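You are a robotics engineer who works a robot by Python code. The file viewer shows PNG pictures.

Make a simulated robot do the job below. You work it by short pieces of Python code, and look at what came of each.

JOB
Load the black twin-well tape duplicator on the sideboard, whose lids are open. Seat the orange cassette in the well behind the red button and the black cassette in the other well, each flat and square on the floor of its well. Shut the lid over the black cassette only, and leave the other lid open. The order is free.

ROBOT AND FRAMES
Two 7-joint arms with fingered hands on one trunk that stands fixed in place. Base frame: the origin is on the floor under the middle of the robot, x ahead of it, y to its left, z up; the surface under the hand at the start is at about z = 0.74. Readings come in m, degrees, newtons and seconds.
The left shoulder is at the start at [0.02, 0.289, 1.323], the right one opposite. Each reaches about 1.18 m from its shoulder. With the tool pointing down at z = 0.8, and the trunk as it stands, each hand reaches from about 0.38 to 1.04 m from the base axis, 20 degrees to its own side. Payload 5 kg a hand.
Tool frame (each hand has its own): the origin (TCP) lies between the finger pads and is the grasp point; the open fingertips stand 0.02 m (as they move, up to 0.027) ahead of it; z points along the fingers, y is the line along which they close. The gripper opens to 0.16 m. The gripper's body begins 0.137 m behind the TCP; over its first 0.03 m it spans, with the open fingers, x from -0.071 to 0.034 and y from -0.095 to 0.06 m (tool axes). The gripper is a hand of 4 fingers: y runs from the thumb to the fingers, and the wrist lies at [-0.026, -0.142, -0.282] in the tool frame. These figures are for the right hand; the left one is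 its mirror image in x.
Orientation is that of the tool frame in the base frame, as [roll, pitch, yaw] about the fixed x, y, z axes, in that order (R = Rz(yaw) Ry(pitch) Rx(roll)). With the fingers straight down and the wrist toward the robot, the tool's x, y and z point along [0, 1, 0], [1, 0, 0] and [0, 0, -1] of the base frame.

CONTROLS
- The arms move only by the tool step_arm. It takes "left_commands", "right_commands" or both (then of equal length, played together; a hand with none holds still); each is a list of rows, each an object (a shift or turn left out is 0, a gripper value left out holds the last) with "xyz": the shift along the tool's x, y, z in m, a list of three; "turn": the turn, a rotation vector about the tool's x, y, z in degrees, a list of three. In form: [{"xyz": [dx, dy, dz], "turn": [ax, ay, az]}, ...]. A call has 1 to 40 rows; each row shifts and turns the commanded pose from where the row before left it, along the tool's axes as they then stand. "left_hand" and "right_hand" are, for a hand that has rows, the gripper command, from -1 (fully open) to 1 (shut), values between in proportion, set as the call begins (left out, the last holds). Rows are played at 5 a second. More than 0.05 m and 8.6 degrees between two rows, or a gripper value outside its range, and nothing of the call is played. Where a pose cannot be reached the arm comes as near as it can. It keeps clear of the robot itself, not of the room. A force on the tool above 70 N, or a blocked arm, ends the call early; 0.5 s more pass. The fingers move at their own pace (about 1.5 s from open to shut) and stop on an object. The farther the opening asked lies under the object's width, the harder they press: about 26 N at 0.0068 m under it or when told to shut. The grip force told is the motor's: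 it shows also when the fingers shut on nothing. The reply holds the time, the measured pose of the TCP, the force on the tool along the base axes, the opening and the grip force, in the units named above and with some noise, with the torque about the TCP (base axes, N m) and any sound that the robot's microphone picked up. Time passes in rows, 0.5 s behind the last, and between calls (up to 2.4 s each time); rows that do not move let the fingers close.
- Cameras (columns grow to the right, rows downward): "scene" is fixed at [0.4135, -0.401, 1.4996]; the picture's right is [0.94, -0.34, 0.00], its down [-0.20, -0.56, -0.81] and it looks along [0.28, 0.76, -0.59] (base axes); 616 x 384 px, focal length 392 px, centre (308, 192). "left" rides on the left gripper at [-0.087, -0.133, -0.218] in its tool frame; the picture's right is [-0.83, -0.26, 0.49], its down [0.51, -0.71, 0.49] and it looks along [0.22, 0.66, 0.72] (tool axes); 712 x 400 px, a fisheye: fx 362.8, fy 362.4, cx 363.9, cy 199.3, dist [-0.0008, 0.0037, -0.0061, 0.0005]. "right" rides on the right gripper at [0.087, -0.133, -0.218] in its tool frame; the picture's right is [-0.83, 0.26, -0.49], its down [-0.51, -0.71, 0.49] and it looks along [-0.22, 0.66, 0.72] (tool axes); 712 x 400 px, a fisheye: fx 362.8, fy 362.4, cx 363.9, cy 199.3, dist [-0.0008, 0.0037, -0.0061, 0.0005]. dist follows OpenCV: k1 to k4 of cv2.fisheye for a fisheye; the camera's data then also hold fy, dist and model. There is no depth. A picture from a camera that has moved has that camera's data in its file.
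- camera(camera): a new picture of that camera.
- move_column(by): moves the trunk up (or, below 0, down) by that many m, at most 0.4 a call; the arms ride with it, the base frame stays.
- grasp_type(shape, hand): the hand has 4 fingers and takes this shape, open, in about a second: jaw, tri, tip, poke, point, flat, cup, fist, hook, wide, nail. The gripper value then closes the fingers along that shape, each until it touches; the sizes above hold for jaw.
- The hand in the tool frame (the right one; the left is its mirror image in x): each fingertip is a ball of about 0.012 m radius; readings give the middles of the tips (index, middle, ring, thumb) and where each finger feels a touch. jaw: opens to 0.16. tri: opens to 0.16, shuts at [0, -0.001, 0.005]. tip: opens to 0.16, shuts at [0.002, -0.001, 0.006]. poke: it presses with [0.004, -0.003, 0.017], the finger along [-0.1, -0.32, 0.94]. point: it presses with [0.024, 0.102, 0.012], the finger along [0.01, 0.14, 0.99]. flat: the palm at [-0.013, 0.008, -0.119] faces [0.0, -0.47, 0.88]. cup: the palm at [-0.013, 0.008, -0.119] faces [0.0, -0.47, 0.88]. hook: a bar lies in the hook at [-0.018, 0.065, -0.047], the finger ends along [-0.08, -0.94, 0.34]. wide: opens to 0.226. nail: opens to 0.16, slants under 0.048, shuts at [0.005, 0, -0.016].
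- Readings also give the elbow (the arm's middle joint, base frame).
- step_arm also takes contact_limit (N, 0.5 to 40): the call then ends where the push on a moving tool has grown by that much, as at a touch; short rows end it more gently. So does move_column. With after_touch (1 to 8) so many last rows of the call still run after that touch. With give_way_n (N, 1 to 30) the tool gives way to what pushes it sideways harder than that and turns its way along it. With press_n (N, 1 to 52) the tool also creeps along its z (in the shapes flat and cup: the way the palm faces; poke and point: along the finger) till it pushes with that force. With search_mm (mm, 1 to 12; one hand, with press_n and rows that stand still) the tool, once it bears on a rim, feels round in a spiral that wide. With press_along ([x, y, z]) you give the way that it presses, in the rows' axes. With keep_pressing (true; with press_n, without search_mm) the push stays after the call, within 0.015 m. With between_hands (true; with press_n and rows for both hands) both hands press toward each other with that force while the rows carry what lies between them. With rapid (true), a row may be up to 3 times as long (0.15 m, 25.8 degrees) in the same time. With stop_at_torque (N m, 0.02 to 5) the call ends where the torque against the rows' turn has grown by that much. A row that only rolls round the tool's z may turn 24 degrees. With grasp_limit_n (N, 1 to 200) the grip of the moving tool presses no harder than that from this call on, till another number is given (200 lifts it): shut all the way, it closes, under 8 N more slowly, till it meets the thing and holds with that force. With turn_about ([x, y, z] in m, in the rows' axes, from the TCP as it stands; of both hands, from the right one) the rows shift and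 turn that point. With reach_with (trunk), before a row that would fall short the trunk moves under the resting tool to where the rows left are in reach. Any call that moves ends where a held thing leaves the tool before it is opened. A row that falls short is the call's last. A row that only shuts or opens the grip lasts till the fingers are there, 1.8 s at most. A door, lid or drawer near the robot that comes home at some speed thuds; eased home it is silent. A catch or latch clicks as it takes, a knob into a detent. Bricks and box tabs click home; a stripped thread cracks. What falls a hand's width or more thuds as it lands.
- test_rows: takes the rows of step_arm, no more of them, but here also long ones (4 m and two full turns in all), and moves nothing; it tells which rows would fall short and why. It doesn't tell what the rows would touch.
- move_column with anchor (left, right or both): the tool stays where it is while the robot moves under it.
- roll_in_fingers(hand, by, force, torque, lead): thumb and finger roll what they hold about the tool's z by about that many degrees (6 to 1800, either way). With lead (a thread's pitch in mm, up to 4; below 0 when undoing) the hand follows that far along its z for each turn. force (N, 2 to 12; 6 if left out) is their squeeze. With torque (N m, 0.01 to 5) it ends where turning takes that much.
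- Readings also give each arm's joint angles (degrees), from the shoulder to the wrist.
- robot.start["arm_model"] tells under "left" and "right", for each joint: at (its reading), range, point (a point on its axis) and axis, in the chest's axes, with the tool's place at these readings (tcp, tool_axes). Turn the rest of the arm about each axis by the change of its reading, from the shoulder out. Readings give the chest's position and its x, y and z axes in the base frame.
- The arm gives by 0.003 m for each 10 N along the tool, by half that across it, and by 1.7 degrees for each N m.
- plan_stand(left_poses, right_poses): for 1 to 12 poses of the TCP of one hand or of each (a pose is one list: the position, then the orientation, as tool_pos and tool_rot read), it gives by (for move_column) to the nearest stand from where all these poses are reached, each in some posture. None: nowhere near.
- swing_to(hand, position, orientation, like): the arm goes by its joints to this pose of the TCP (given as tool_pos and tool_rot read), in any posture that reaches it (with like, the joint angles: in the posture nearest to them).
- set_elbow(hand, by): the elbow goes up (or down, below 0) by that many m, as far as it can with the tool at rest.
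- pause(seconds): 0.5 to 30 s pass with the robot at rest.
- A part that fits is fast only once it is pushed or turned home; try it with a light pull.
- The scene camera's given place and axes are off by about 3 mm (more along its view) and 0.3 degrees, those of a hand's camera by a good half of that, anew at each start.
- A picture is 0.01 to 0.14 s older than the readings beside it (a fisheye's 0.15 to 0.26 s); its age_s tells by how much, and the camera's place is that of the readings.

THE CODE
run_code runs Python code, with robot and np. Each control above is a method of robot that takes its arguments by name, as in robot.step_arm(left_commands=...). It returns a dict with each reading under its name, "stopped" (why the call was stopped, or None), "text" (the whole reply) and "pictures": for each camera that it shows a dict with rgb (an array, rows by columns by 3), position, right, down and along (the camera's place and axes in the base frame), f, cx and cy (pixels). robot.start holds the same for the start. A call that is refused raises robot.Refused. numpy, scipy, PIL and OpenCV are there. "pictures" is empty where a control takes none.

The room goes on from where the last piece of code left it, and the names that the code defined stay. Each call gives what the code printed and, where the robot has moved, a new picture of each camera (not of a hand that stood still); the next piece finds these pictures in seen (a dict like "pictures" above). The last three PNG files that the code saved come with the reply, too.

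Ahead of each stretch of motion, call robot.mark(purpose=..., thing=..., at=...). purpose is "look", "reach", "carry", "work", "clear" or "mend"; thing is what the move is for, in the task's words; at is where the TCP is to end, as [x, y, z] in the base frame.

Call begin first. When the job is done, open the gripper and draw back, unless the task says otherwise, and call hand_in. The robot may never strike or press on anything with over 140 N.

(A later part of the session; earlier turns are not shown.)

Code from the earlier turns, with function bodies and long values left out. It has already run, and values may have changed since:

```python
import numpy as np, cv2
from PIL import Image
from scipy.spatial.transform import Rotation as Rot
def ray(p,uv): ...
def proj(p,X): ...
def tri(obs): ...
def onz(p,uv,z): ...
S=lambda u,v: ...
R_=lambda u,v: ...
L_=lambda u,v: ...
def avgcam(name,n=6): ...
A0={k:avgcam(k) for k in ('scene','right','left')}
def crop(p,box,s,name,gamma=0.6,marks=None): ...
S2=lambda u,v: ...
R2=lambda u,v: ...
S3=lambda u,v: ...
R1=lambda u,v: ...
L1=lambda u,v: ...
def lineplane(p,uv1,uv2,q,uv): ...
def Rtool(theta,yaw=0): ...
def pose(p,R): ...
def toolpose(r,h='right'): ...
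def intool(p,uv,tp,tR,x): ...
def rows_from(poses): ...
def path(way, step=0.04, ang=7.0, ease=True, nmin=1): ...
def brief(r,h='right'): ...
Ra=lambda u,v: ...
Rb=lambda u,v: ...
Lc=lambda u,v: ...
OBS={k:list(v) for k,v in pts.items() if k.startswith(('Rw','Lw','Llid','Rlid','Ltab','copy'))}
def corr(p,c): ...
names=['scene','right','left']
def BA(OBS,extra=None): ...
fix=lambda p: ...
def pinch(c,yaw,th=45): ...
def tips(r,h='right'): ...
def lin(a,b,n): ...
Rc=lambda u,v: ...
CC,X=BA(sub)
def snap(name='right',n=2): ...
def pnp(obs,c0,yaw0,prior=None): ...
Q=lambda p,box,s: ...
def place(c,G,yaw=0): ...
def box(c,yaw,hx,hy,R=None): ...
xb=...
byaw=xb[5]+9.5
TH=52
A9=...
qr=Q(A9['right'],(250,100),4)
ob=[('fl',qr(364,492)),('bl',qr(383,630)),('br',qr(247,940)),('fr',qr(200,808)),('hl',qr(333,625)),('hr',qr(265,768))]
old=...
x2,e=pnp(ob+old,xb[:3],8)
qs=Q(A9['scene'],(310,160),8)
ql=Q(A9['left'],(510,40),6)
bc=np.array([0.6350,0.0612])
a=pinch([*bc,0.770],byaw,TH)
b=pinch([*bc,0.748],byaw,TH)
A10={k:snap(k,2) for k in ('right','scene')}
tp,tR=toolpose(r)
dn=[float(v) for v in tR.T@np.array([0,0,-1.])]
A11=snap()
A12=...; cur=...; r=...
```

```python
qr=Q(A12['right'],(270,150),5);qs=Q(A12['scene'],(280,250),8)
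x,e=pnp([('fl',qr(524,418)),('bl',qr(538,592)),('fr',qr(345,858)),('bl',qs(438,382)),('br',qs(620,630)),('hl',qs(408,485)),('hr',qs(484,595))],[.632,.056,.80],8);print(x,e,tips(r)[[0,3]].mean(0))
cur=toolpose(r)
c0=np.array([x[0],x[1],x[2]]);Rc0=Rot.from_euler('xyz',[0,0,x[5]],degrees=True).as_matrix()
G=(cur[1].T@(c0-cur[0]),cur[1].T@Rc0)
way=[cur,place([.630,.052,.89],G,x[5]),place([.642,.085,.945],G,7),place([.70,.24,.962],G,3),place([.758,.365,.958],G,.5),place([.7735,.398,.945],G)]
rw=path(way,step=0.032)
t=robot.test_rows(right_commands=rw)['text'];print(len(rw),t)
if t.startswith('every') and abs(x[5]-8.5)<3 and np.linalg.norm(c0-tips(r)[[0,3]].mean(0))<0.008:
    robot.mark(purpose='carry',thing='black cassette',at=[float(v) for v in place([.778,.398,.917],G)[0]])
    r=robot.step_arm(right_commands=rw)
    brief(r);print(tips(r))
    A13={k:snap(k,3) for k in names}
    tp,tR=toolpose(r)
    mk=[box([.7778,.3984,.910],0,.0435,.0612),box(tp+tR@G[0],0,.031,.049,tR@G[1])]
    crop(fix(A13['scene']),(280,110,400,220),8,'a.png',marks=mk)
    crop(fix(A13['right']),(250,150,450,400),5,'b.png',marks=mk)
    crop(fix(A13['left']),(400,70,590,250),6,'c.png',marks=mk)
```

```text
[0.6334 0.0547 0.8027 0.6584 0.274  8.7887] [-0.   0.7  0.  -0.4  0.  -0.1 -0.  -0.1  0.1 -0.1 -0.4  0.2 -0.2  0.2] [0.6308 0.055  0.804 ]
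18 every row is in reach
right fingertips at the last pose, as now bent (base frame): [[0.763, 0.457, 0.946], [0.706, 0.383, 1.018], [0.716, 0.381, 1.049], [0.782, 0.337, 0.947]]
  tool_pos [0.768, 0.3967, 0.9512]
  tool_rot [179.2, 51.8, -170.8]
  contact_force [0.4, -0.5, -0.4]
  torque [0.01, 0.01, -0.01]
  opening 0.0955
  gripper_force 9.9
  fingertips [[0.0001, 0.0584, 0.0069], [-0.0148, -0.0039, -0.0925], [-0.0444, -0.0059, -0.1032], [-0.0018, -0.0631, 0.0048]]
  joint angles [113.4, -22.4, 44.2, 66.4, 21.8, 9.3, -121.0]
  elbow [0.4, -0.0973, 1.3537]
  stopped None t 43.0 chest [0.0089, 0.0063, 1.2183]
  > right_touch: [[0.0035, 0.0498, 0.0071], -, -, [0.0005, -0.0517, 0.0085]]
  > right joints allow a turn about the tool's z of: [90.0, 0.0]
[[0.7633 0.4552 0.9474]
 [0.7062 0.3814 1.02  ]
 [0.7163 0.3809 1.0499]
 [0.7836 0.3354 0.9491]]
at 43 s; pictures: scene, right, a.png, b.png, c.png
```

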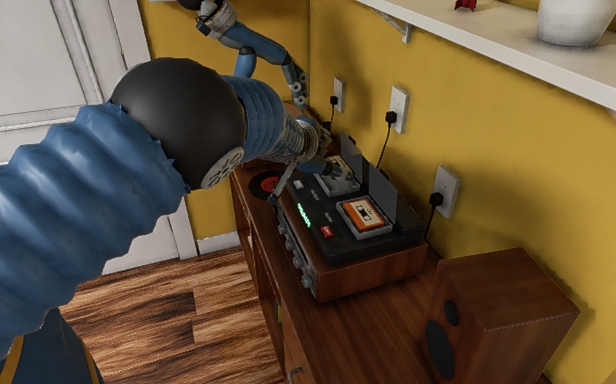

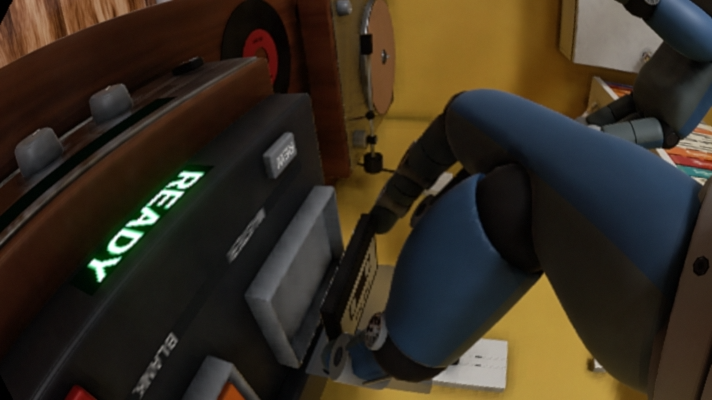

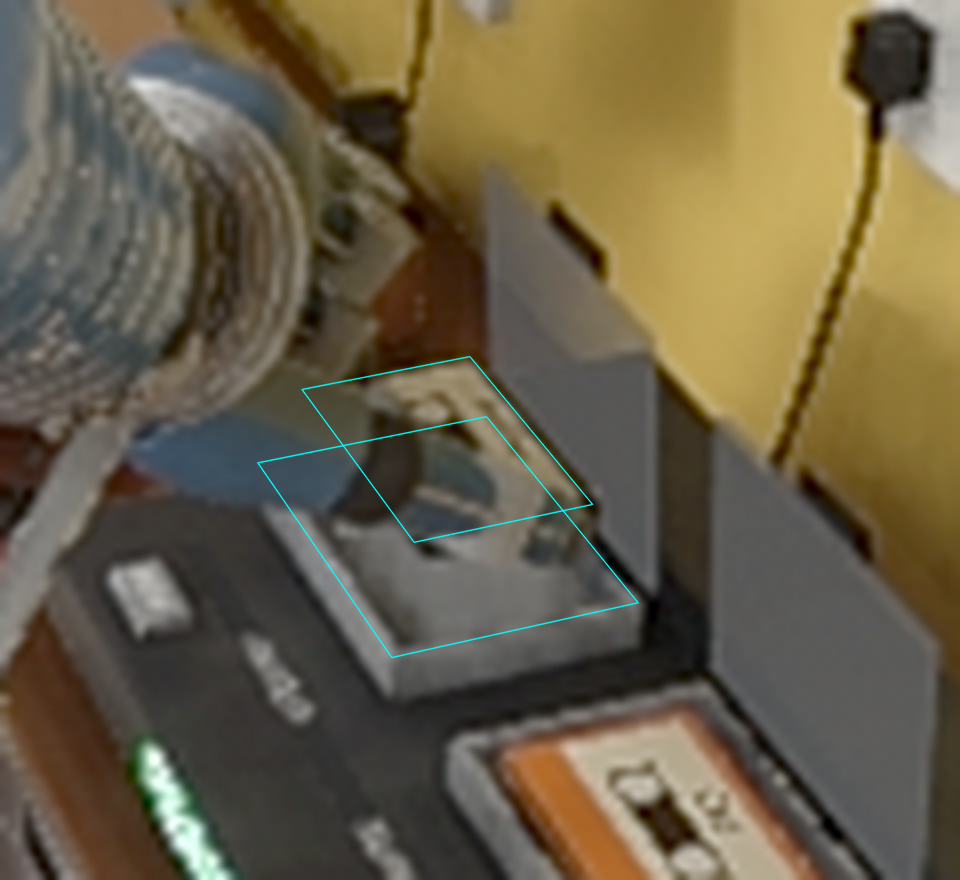

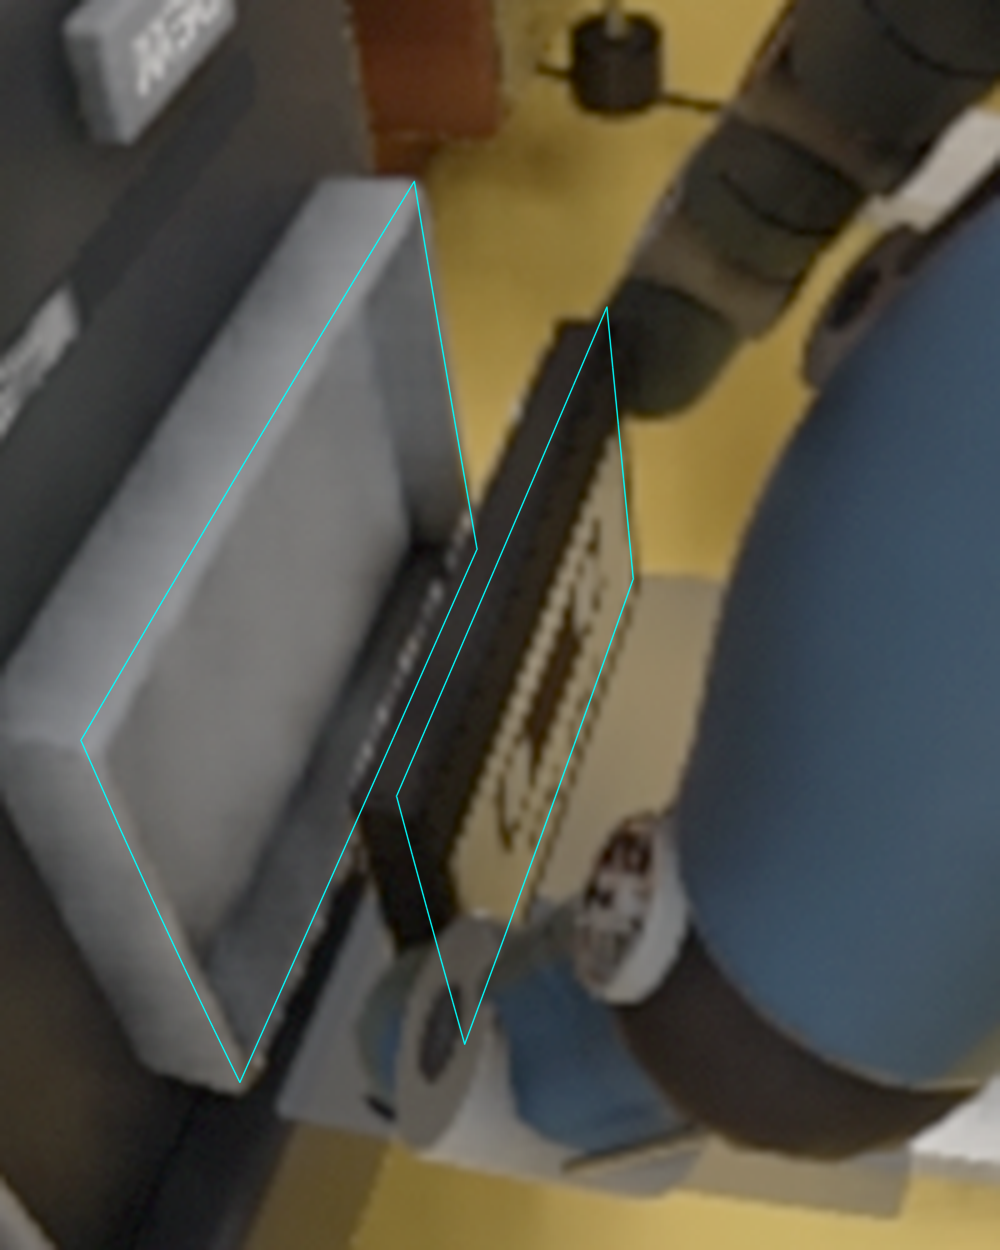

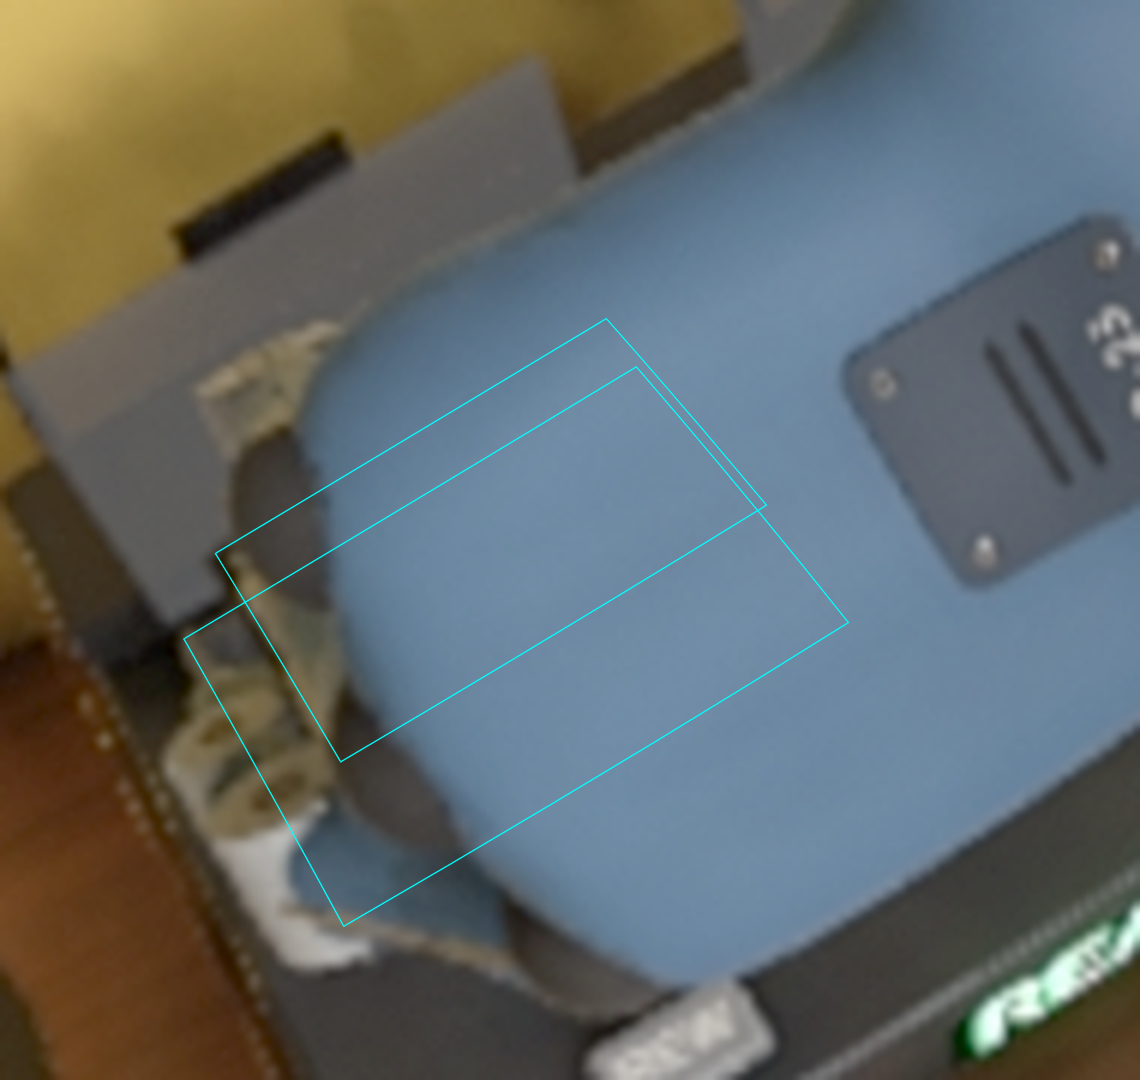

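```python
cur=toolpose(r);c=cur[0]+cur[1]@G[0];print(c,Rot.from_matrix(cur[1]@G[1]).as_euler('xyz',degrees=True))
a=place([.7778,.3975,.930],G);b=place([.7778,.3975,.911],G)
rw=rows_from(lin(cur,a,3)+lin(a,b,8)[1:])
t=robot.test_rows(right_commands=rw)['text'];print(t)
if t.startswith('every'):
    r=robot.step_arm(right_commands=rw,contact_limit=2)
    brief(r);print(tips(r))
    tp,tR=toolpose(r);print(tp+tR@G[0])
    A14={k:snap(k,2) for k in names}
    crop(fix(A14['scene']),(290,130,380,210),10,'a.png')
    crop(fix(A14['right']),(260,150,450,400),5,'b.png')
```

```text
[0.7753 0.3947 0.9467] [0.1221 0.0198 0.0459]
every row is in reach
right fingertips at the last pose, as now bent (base frame): [[0.766, 0.46, 0.91], [0.709, 0.386, 0.982], [0.719, 0.385, 1.012], [0.786, 0.34, 0.911]]
  tool_pos [0.7695, 0.4015, 0.9229]
  tool_rot [179.2, 51.7, -170.8]
  contact_force [-0.5, -0.1, 1.1]
  torque [-0.05, -0.03, -0.02]
  opening 0.0955
  gripper_force 9.7
  fingertips [[0.0001, 0.0584, 0.0069], [-0.0148, -0.0039, -0.0925], [-0.0444, -0.0059, -0.1032], [-0.0018, -0.0631, 0.0048]]
  joint angles [108.9, -22.5, 45.1, 64.3, 22.7, 10.5, -125.6]
  elbow [0.4109, -0.095, 1.3211]
  stopped stopped in row 10 (right hand): the force on the tool changed by as much as was asked; the commanded pose now lies on the row's line, as far along as the tool got t 45.6 chest [0.0088, 0.0066, 1.2212]
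  > right_touch: [[0.003, 0.0501, 0.0072], -, -, [0.0008, -0.0533, 0.0091]]
  > right joints allow a turn about the tool's z of: [90.0, 0.0]
  > stopped in row 10 (right hand): the force on the tool changed by as much as was asked; the commanded pose now lies on the row's line, as far along as the tool got
[[0.7648 0.46   0.9191]
 [0.7078 0.3862 0.9918]
 [0.718  0.3857 1.0216]
 [0.7851 0.3402 0.9208]]
[0.7768 0.3995 0.9184]
at 46 s; pictures: scene, right, a.png, b.png
```

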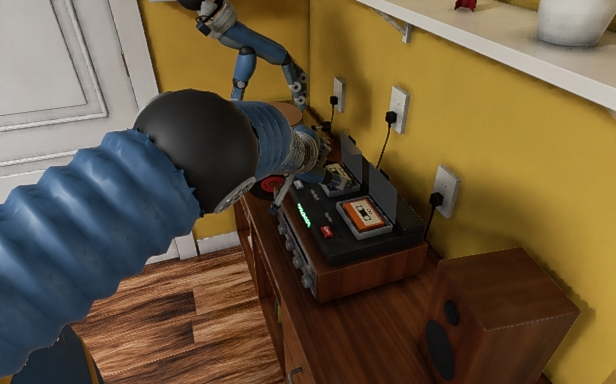

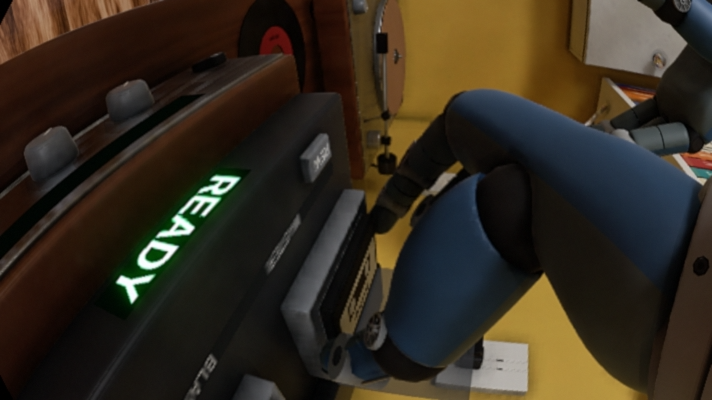

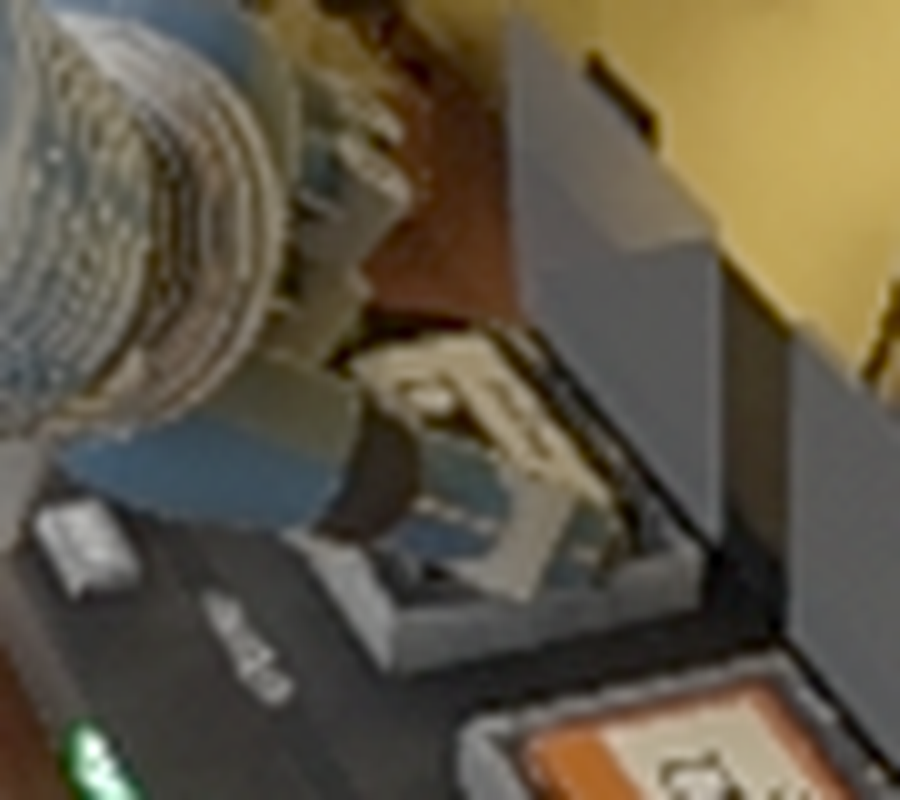

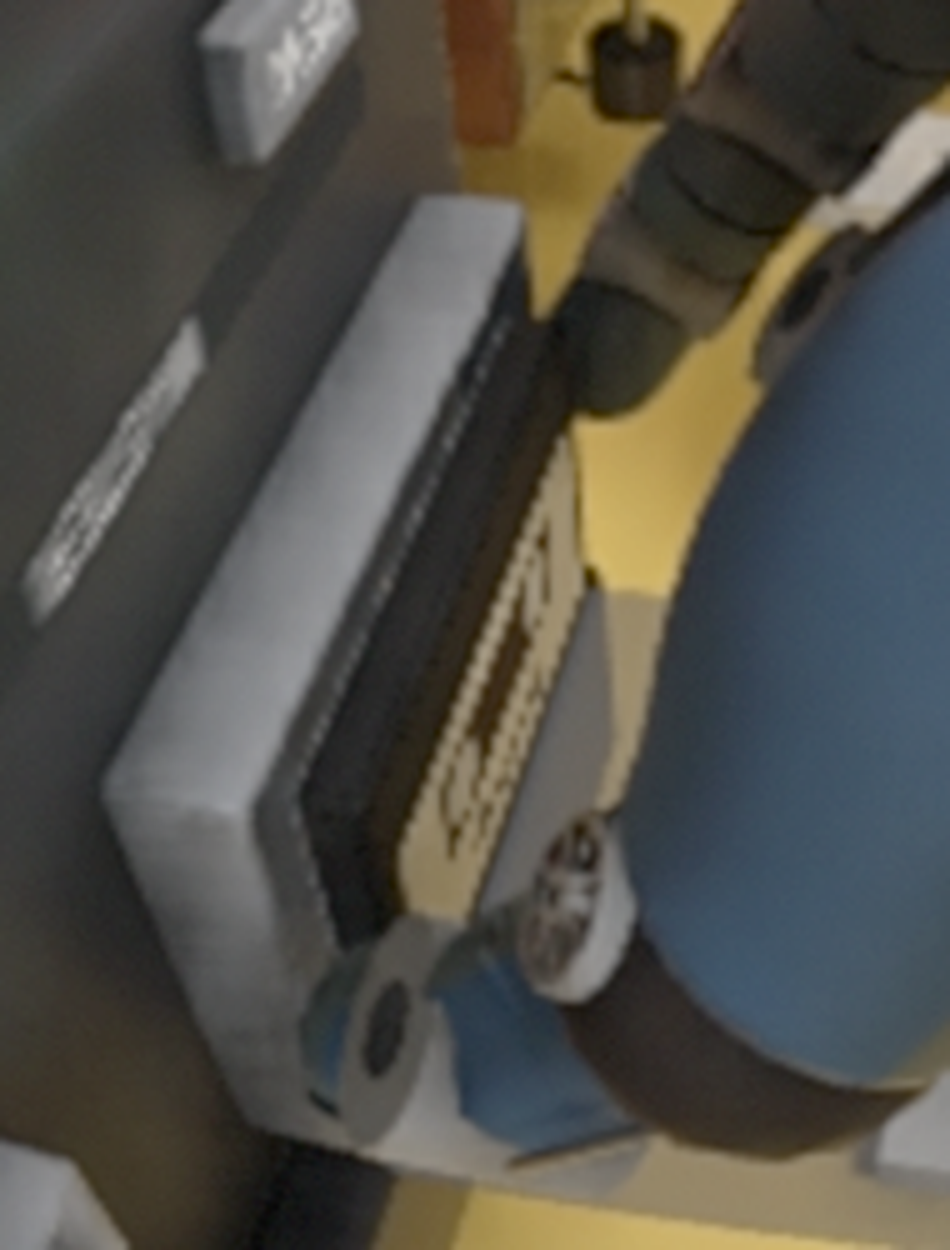

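```python
cur=toolpose(r)
robot.mark(purpose='clear',thing='black cassette',at=[0.769,0.40,0.926])
up=[float(v) for v in cur[1].T@np.array([0,-0.001,0.002])]
r=robot.step_arm(right_commands=[{'xyz':up}])
r=robot.step_arm(right_commands=[{},{}],right_hand=-0.40)
brief(r)
A15={k:snap(k,2) for k in names}
crop(fix(A15['scene']),(290,130,380,210),10,'a.png')
crop(fix(A15['right']),(260,150,450,400),5,'b.png')
```

```text
tool_pos [0.7695, 0.4004, 0.9242]
  tool_rot [179.2, 51.7, -170.8]
  contact_force [0.1, 0.1, -0.4]
  torque [0.0, 0.0, 0.02]
  opening 0.1127
  gripper_force 0.0
  fingertips [[0.0004, 0.0682, 0.0079], [-0.0149, -0.0062, -0.0744], [-0.0449, -0.0107, -0.0869], [0.0004, -0.0697, 0.0056]]
  joint angles [108.8, -22.1, 45.6, 64.5, 24.0, 10.6, -127.4]
  elbow [0.4111, -0.0978, 1.3248]
  stopped None t 47.6 chest [0.0102, 0.006, 1.2219]
  > left_mean force: [-0.18, 0.15, -0.01]
  > right_mean force: [0.07, 0.16, -0.19]
  > right joints allow a turn about the tool's z of: [90.0, 0.0]
at 48 s; pictures: scene, right, a.png, b.png
```

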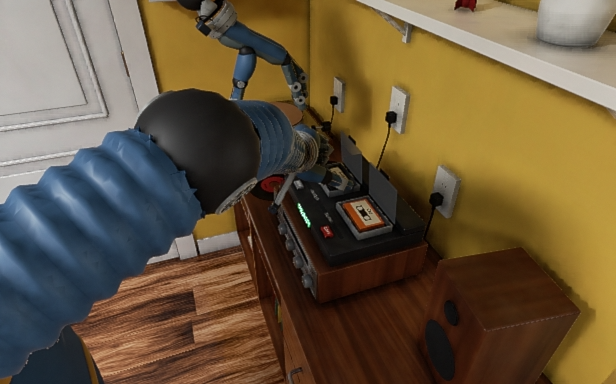

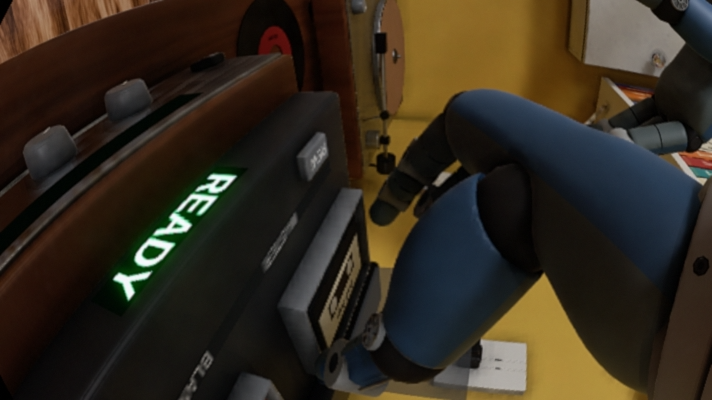

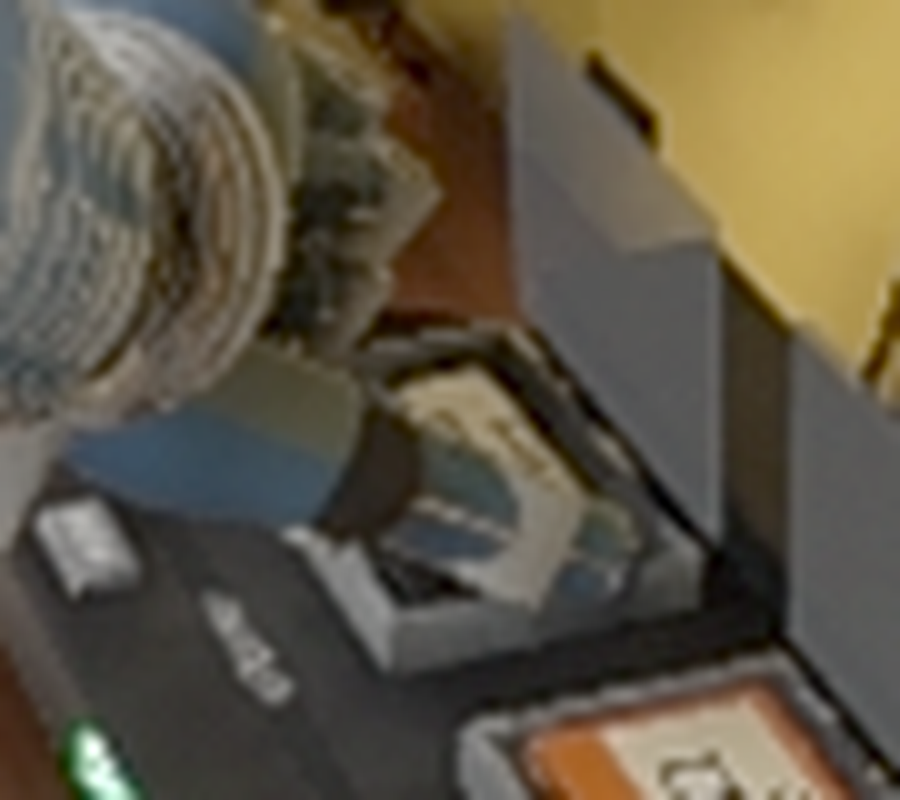

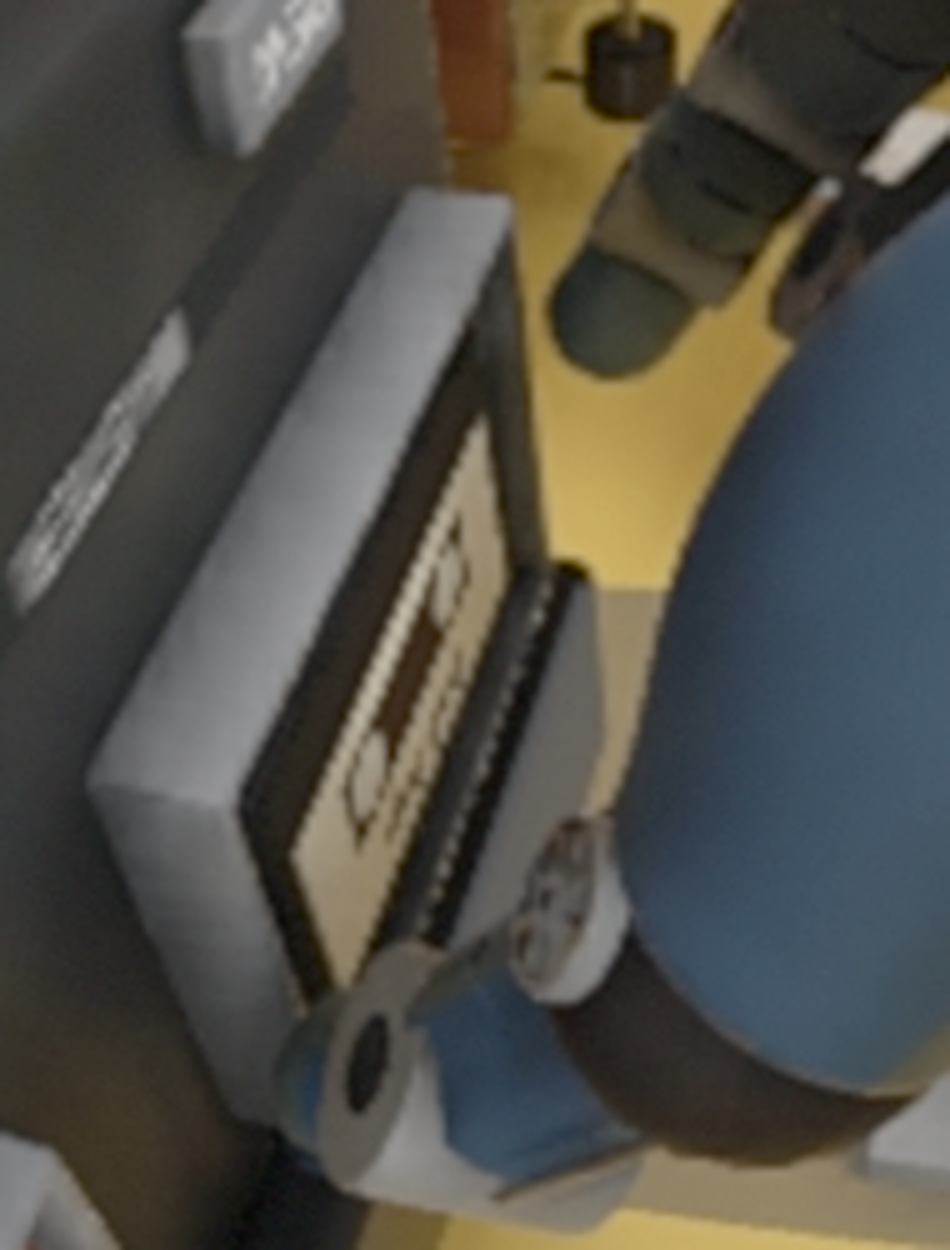

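```python
cur=toolpose(r)
way=[cur,pinch([.755,.388,.962],9,52),pinch([.68,.26,.99],7,50),pinch([.60,.06,.99],5,48)]
rw=path(way,step=0.04)
t=robot.test_rows(right_commands=rw)['text'];print(len(rw),t)
if t.startswith('every'):
    robot.mark(purpose='clear',thing='black cassette',at=[float(v) for v in way[-1][0]])
    r=robot.step_arm(right_commands=rw,right_hand=-1)
    brief(r)
    A16={k:snap(k,3) for k in names}
    crop(fix(A16['scene']),(290,120,410,250),8,'a.png')
    crop(fix(A16['left']),(400,60,580,240),6,'b.png')
    a=np.vstack([A0['left']['rgb'][:200,:360],A16['left']['rgb'][:200,:360]])
    Image.fromarray(a).resize((1080,1200),Image.LANCZOS).save('c.png')
```

```text
13 every row is in reach
right fingertips at the last pose, as now bent (base frame): [[0.593, 0.129, 0.991], [0.55, 0.05, 1.055], [0.56, 0.046, 1.086], [0.604, -0.008, 0.991]]
  tool_pos [0.5919, 0.0609, 0.996]
  tool_rot [178.8, 48.5, -175.1]
  contact_force [0.3, -1.1, 0.3]
  torque [0.05, 0.0, 0.02]
  opening 0.1592
  gripper_force 0.0
  fingertips [[-0.0001, 0.0909, 0.0047], [-0.0155, -0.0051, -0.0736], [-0.0449, -0.0107, -0.0869], [0.0001, -0.094, 0.0029]]
  joint angles [127.1, 21.7, 48.4, 129.9, 12.1, 32.5, -125.6]
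  elbow [0.371, -0.4304, 1.4538]
  stopped None t 50.7 chest [0.0075, 0.003, 1.2205]
  > right joints allow a turn about the tool's z of: [140.0, -230.0]
at 51 s; pictures: scene, right, a.png, b.png, c.png
```

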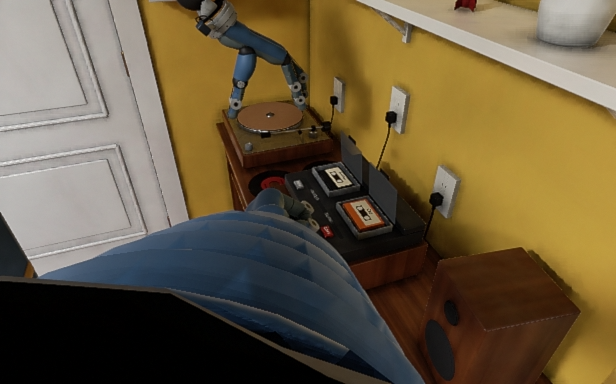

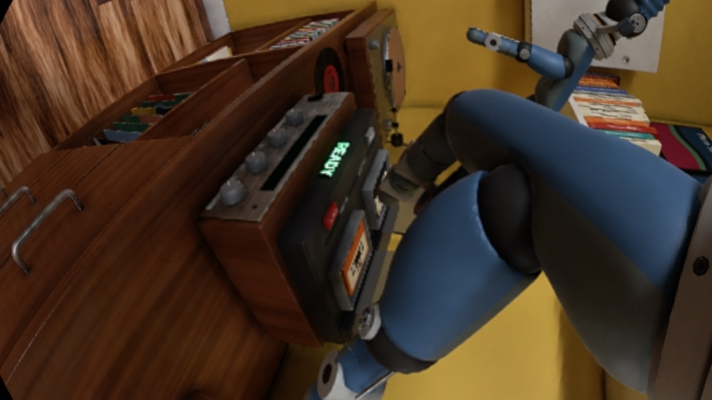

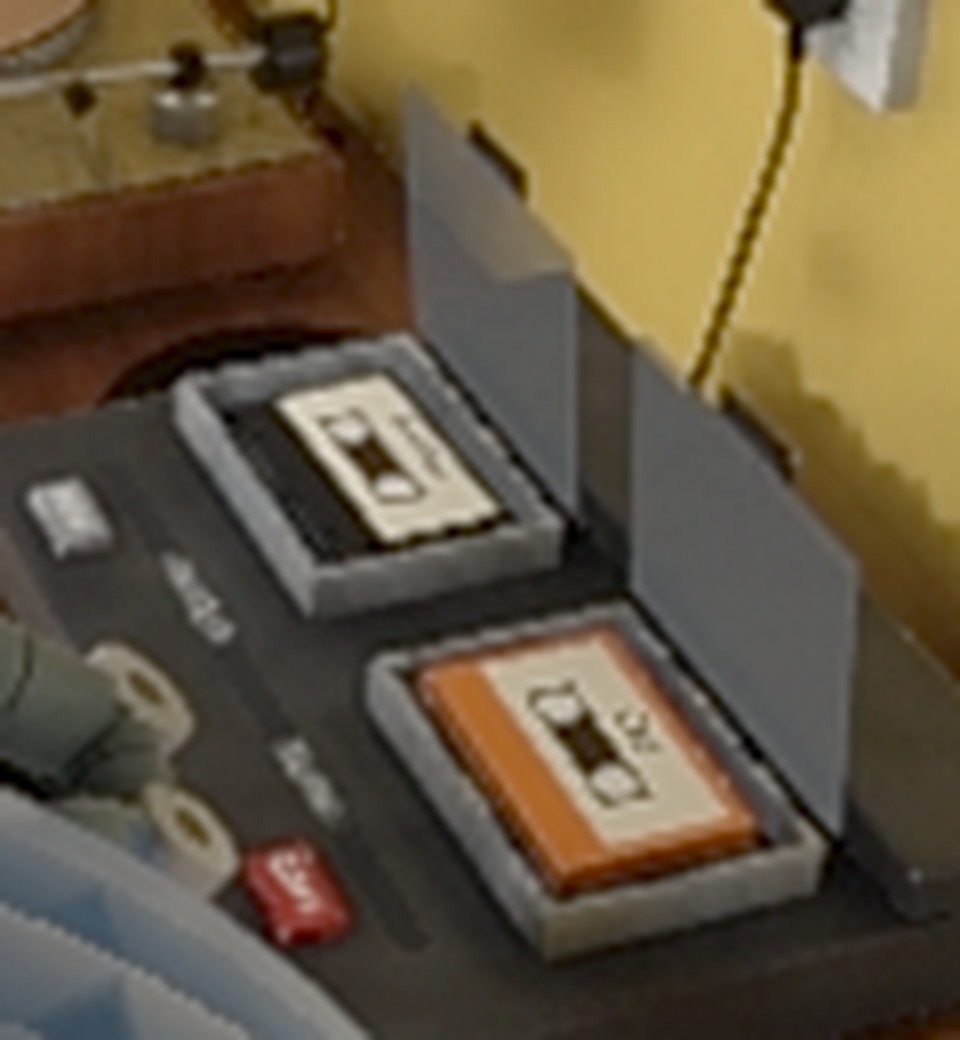

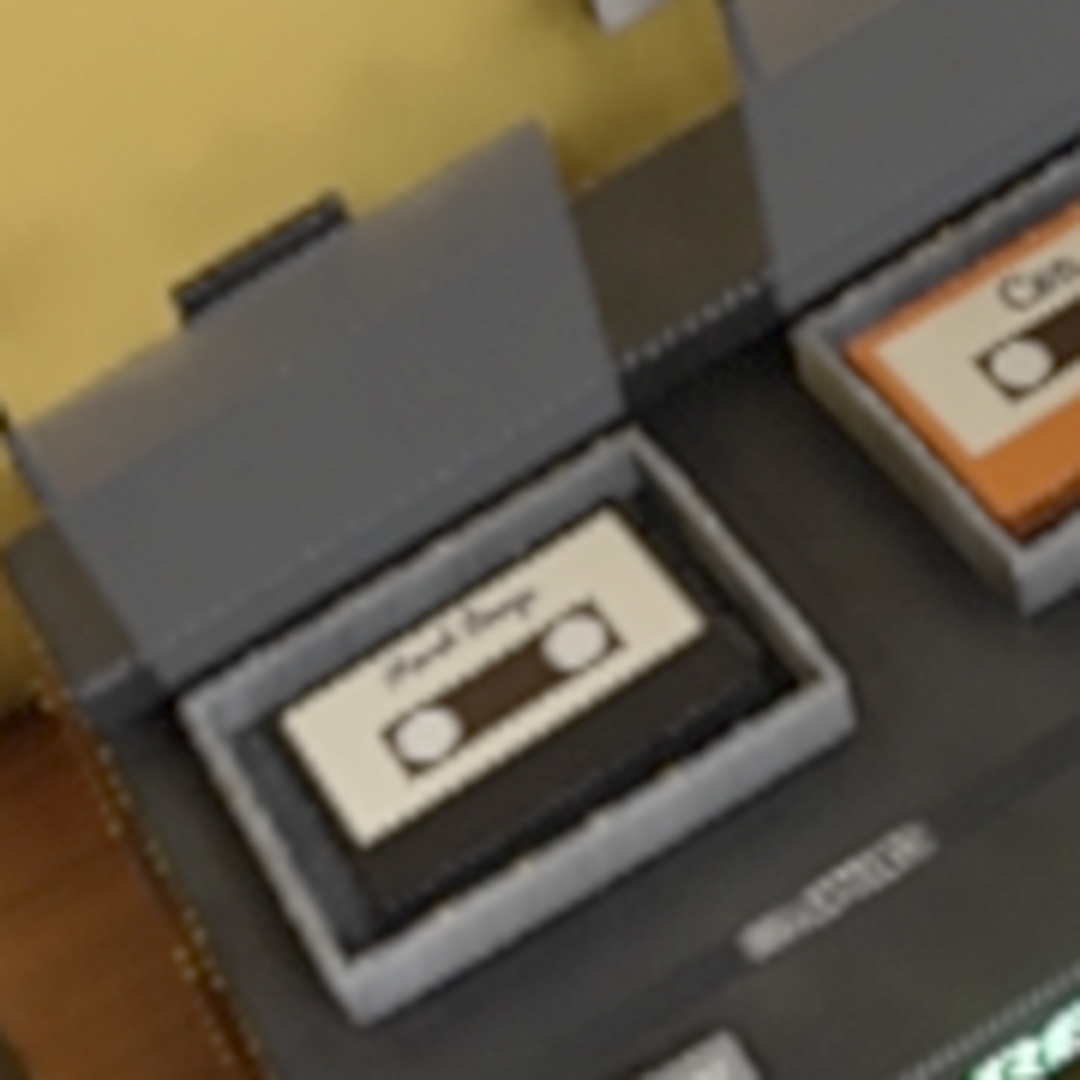

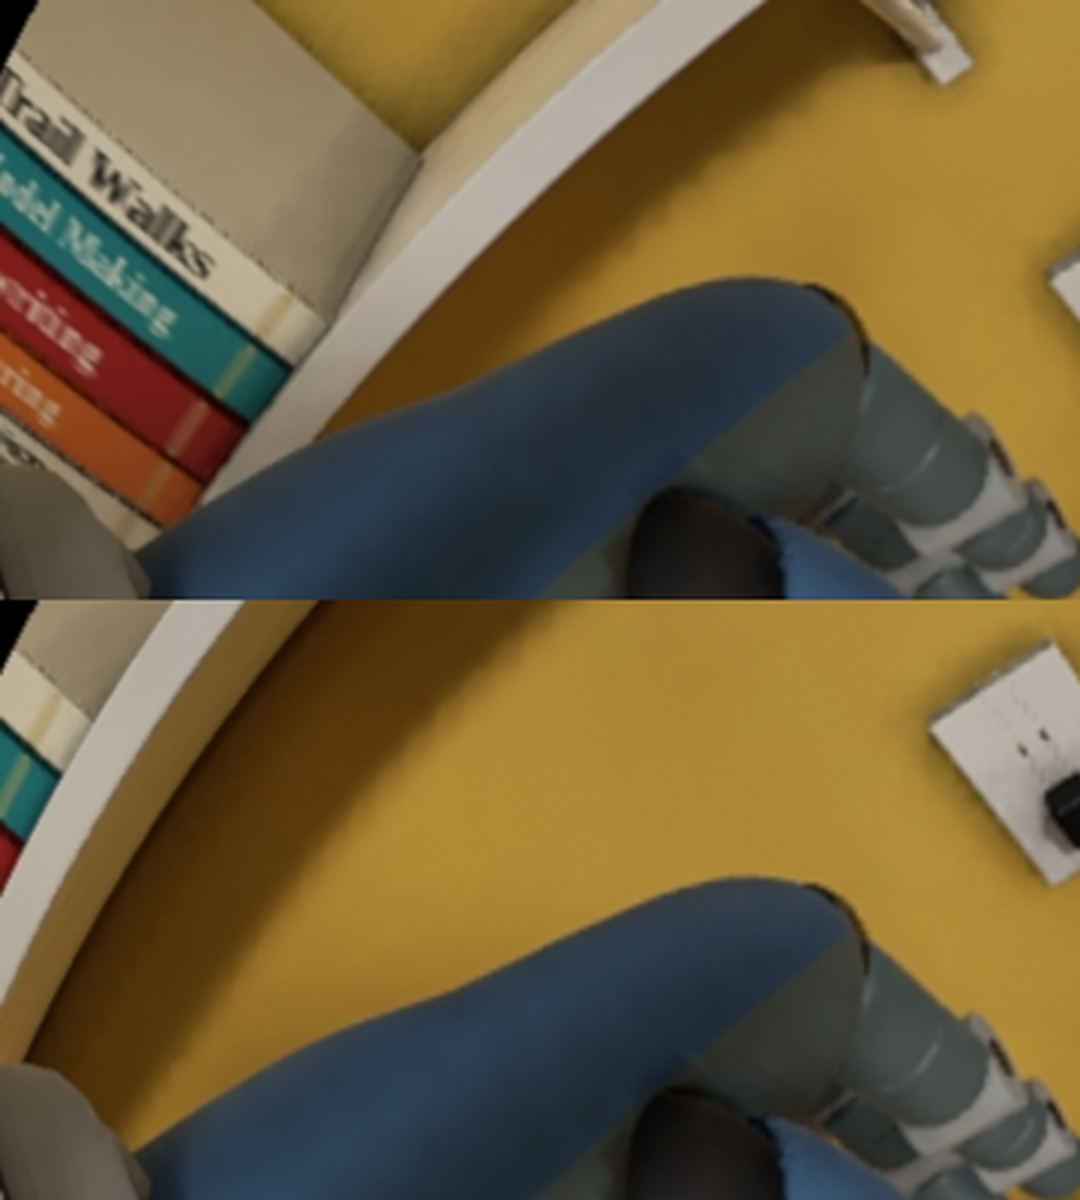

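```python
qs=Q(A16['scene'],(290,120),8);ql=Q(A16['left'],(400,60),6)
print('black',pnp([('fl',ql(363,850)),('bl',ql(275,720)),('br',ql(610,503)),('fr',ql(708,630)),('hl',ql(428,738)),('hr',ql(577,641)),('fl',qs(275,400)),('bl',qs(385,374)),('br',qs(503,513)),('fr',qs(388,545)),('hl',qs(347,431)),('hr',qs(395,489))],[.778,.4,.905],0))
def xz(p,uv):
    o,d=ray(fix(p),np.array(uv,float));return o[[0,2]],d[[0,2]]
def meet(a,b):
    t=np.linalg.solve(np.array([a[1],-b[1]]).T,b[0]-a[0]);return a[0]+a[1]*t[0]
print('shelf lower front edge x,z',meet(xz(A0['left'],(500/3,232/3)),xz(A16['left'],(130/3,(765-600)/3))),meet(xz(A0['scene'],(500,70)),xz(A16['left'],(130/3,(765-600)/3))))
print([X[k] for k in('Llid_tl','Llid_tr','Llid_br','Ltab_l','Ltab_r')])
H=np.array([0.826,0.9135]);RL=np.array([[0,1,0],[1,0,0],[0,0,-1.]]).T
MT=np.array(r['left_fingertips'][1])
def ball(phi,a=0.082,n=0.0145):
    f=np.radians(phi);q=H+a*np.array([-np.cos(f),np.sin(f)])+n*np.array([np.sin(f),np.cos(f)]);return np.array([q[0],0.398,q[1]])
def lp(b): return (np.array(b)-RL@MT,RL)
curL=toolpose(r,'left')
wayL=[curL,lp([.80,.44,1.062]),lp([.842,.40,1.040]),lp([.845,.398,.997])]
arc=[lp(ball(f)) for f in (86,75,60,45,30,15,0)]
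print(robot.test_rows(left_commands=rows_from(wayL+arc))['text']);print([np.round(a[0],3) for a in wayL+arc])
```

```text
black (array([ 0.7787,  0.3981,  0.9055,  0.2097, -4.2165,  2.0115]), array([ 0.2, -0.5,  0.6, -0.7, -0.7,  0.7, -0.3, -0.3,  0.3,  0. , -0. ,  0.5,  0.4,  0.6, -0.3, -0. , -0.6, -0.6,  0. , -0.3, -0.2, -0. , -0.1,  0.1]))
shelf lower front edge x,z [0.8113 1.338 ] [0.7989 1.3361]
[array([0.8166, 0.4606, 1.0107]), array([0.819 , 0.3375, 1.0088]), array([0.8259, 0.3376, 0.9129]), array([0.821 , 0.4179, 1.0168]), array([0.8215, 0.3811, 1.0164])]
every row is in reach
left fingertips at the last pose, as now bent (base frame): [[0.741, 0.367, 0.929], [0.742, 0.397, 0.928], [0.743, 0.426, 0.934], [0.557, 0.378, 0.931]]
[array([0.637, 0.533, 1.073]), array([0.707, 0.421, 1.068]), array([0.749, 0.381, 1.046]), array([0.752, 0.379, 1.003]), array([0.742, 0.379, 1.002]), array([0.726, 0.379, 1.003]), array([0.705, 0.379, 0.998]), array([0.686, 0.379, 0.988]), array([0.67 , 0.379, 0.973]), array([0.658, 0.379, 0.955]), array([0.651, 0.379, 0.934])]
at 51 s; pictures: scene
```

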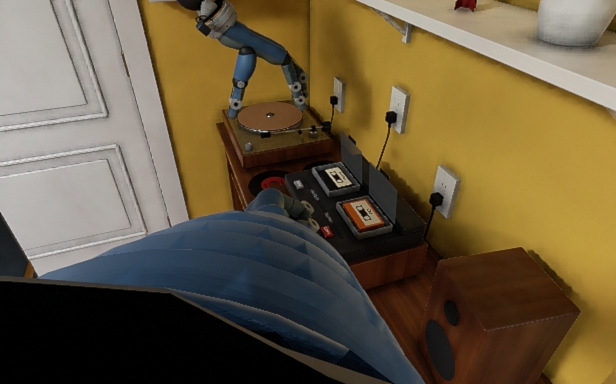

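```python
qr=Q(A15['right'],(260,150),5)
print('black',pnp([('fl',ql(363,850)),('bl',ql(275,720)),('br',ql(610,503)),('fr',ql(708,630)),('hl',ql(428,738)),('hr',ql(577,641)),('fl',qs(275,400)),('bl',qs(385,374)),('br',qs(503,513)),('fr',qs(388,545)),('hl',qs(347,431)),('hr',qs(395,489)),('fl',qr(484,412)),('bl',qr(511,578)),('fr',qr(290,858)),('hl',qr(448,582)),('hr',qr(368,778))],[.778,.4,.905],0))
wayL=[curL,lp([.80,.44,1.062]),lp([.845,.40,1.042]),lp([.848,.398,.997])]
rw=path(wayL,step=0.03)
robot.mark(purpose='reach',thing='lid over the black cassette',at=[float(v) for v in wayL[-1][0]])
r=robot.step_arm(left_commands=rw)
brief(r,'left');print(tips(r,'left'))
A17={k:snap(k,2) for k in names}
crop(fix(A17['scene']),(270,70,410,230),7,'a.png')
```

```text
black (array([ 0.7782,  0.3977,  0.9075,  0.6003, -1.0876,  2.2758]), array([ 0.1, -1.4,  0.8, -0.8, -0.5,  0.7, -0.2, -1.3,  0.4, -0.6,  0.1, -0.2,  0.2, -0.2, -0.5, -0.2, -0.6, -0.6, -0. , -0.9, -0.3, -0.5, -0.2, -0.3, -0.6,
        0.1, -0.1, -0.4, -0.5, -0.2, -0.2, -0. , -0. , -1.1]))
  tool_pos [0.7542, 0.3779, 1.0031]
  tool_rot [-179.9, 0.1, 90.0]
  contact_force [0.9, 0.5, 0.0]
  torque [0.0, 0.04, 0.0]
  opening 0.1596
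  gripper_force 0.0
  fingertips [[-0.0109, 0.0905, 0.0043], [0.0192, 0.0926, 0.0061], [0.0481, 0.0926, 0.0], [0.0004, -0.0929, 0.0038]]
  joint angles [146.3, 13.7, -2.7, 101.6, -15.4, -7.1, 1.4]
  elbow [0.2914, 0.3966, 1.558]
  stopped None t 53.8 chest [0.0094, 0.0016, 1.2222]
  > left joints allow a turn about the tool's z of: [120.0, -150.0]
[[0.8447 0.367  0.9987]
 [0.8468 0.3971 0.9968]
 [0.8468 0.426  1.0029]
 [0.6613 0.3783 0.9995]]
at 54 s; pictures: scene, left, a.png
```

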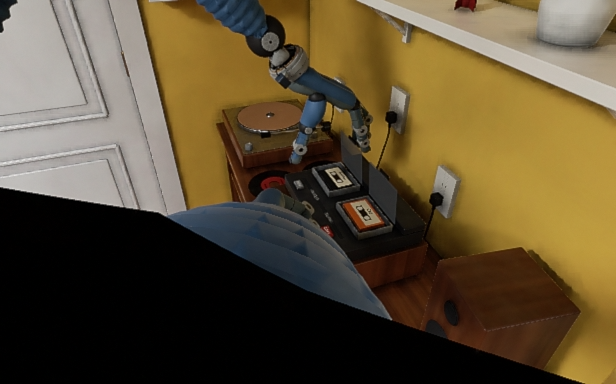

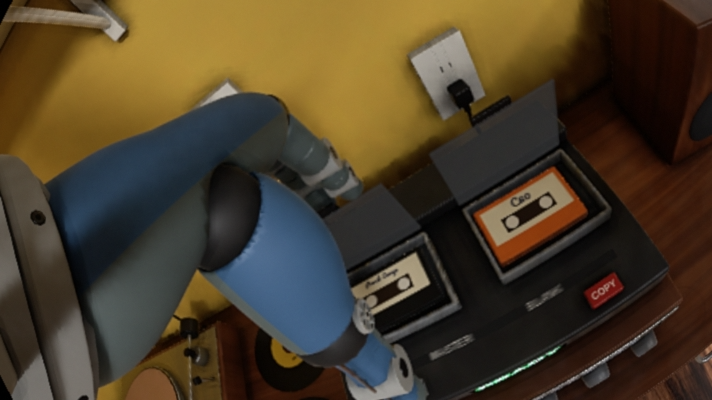

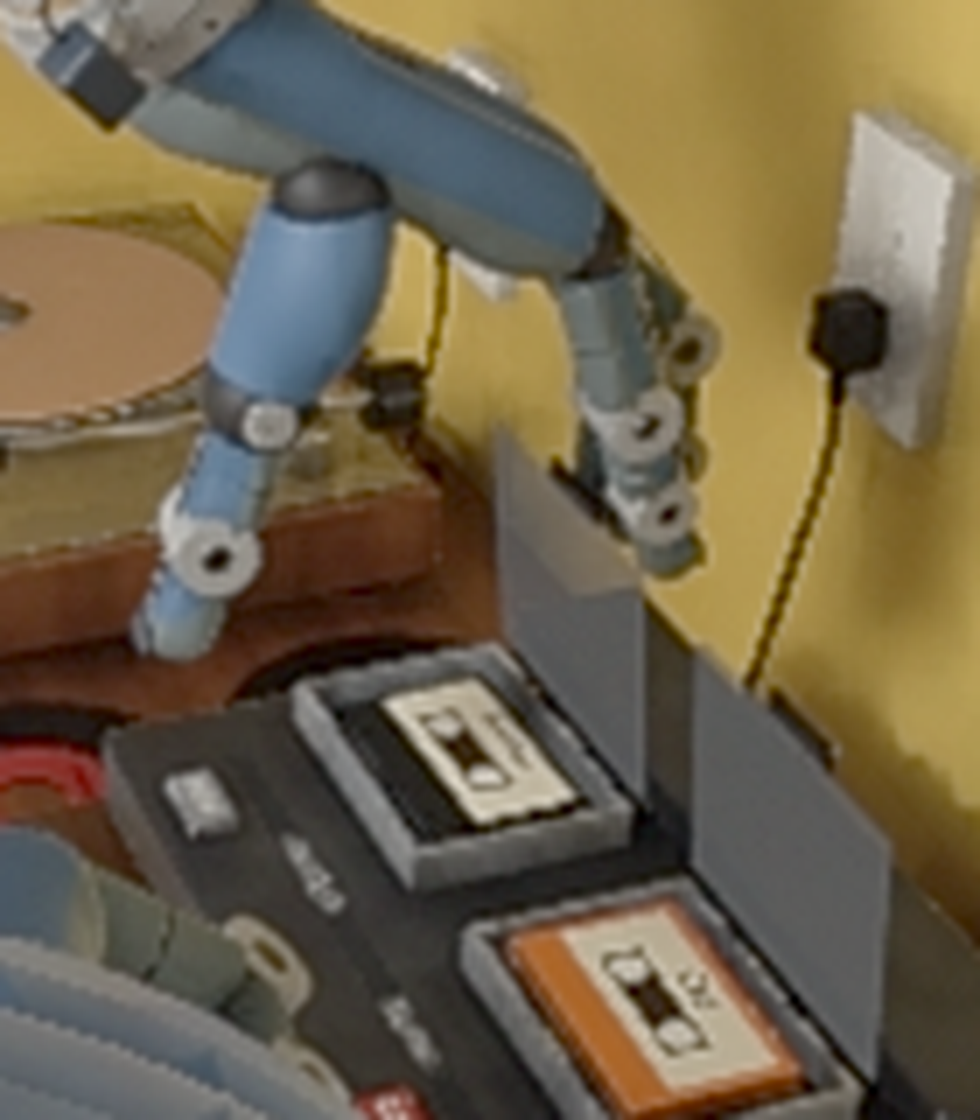

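```python
curL=toolpose(r,'left')
ps=[curL]+[lp(ball(f)) for f in np.arange(88,27,-6)]
robot.mark(purpose='work',thing='lid over the black cassette',at=[float(v) for v in lp(ball(0))[0]])
r=robot.step_arm(left_commands=rows_from(ps),contact_limit=10)
brief(r,'left');print(tips(r,'left'))
A18={k:snap(k,2) for k in names}
crop(fix(A18['scene']),(270,90,410,250),7,'a.png')
crop(fix(A18['right']),(300,90,460,330),5,'b.png')
```

```text
tool_pos [0.6675, 0.3785, 0.9694]
  tool_rot [179.9, -0.3, 90.0]
  contact_force [0.8, -0.1, -0.6]
  torque [-0.01, -0.02, -0.03]
  opening 0.1596
  gripper_force 0.0
  fingertips [[-0.0111, 0.0914, 0.0056], [0.0192, 0.0926, 0.0061], [0.0481, 0.0926, 0.0], [0.0004, -0.0929, 0.0038]]
  joint angles [150.7, 12.5, -6.9, 116.9, -15.5, 4.6, 1.1]
  elbow [0.2619, 0.3904, 1.5786]
  stopped None t 58.1 chest [0.0092, 0.0012, 1.2203]
  > left_touch: [-, [0.0185, 0.081, 0.0089], -, -]
  > left joints allow a turn about the tool's z of: [200.0, -40.0]
[[0.7589 0.3674 0.9639]
 [0.7601 0.3977 0.9636]
 [0.7601 0.4266 0.9698]
 [0.5746 0.3789 0.9654]]
at 58 s; pictures: scene, left, a.png, b.png
```

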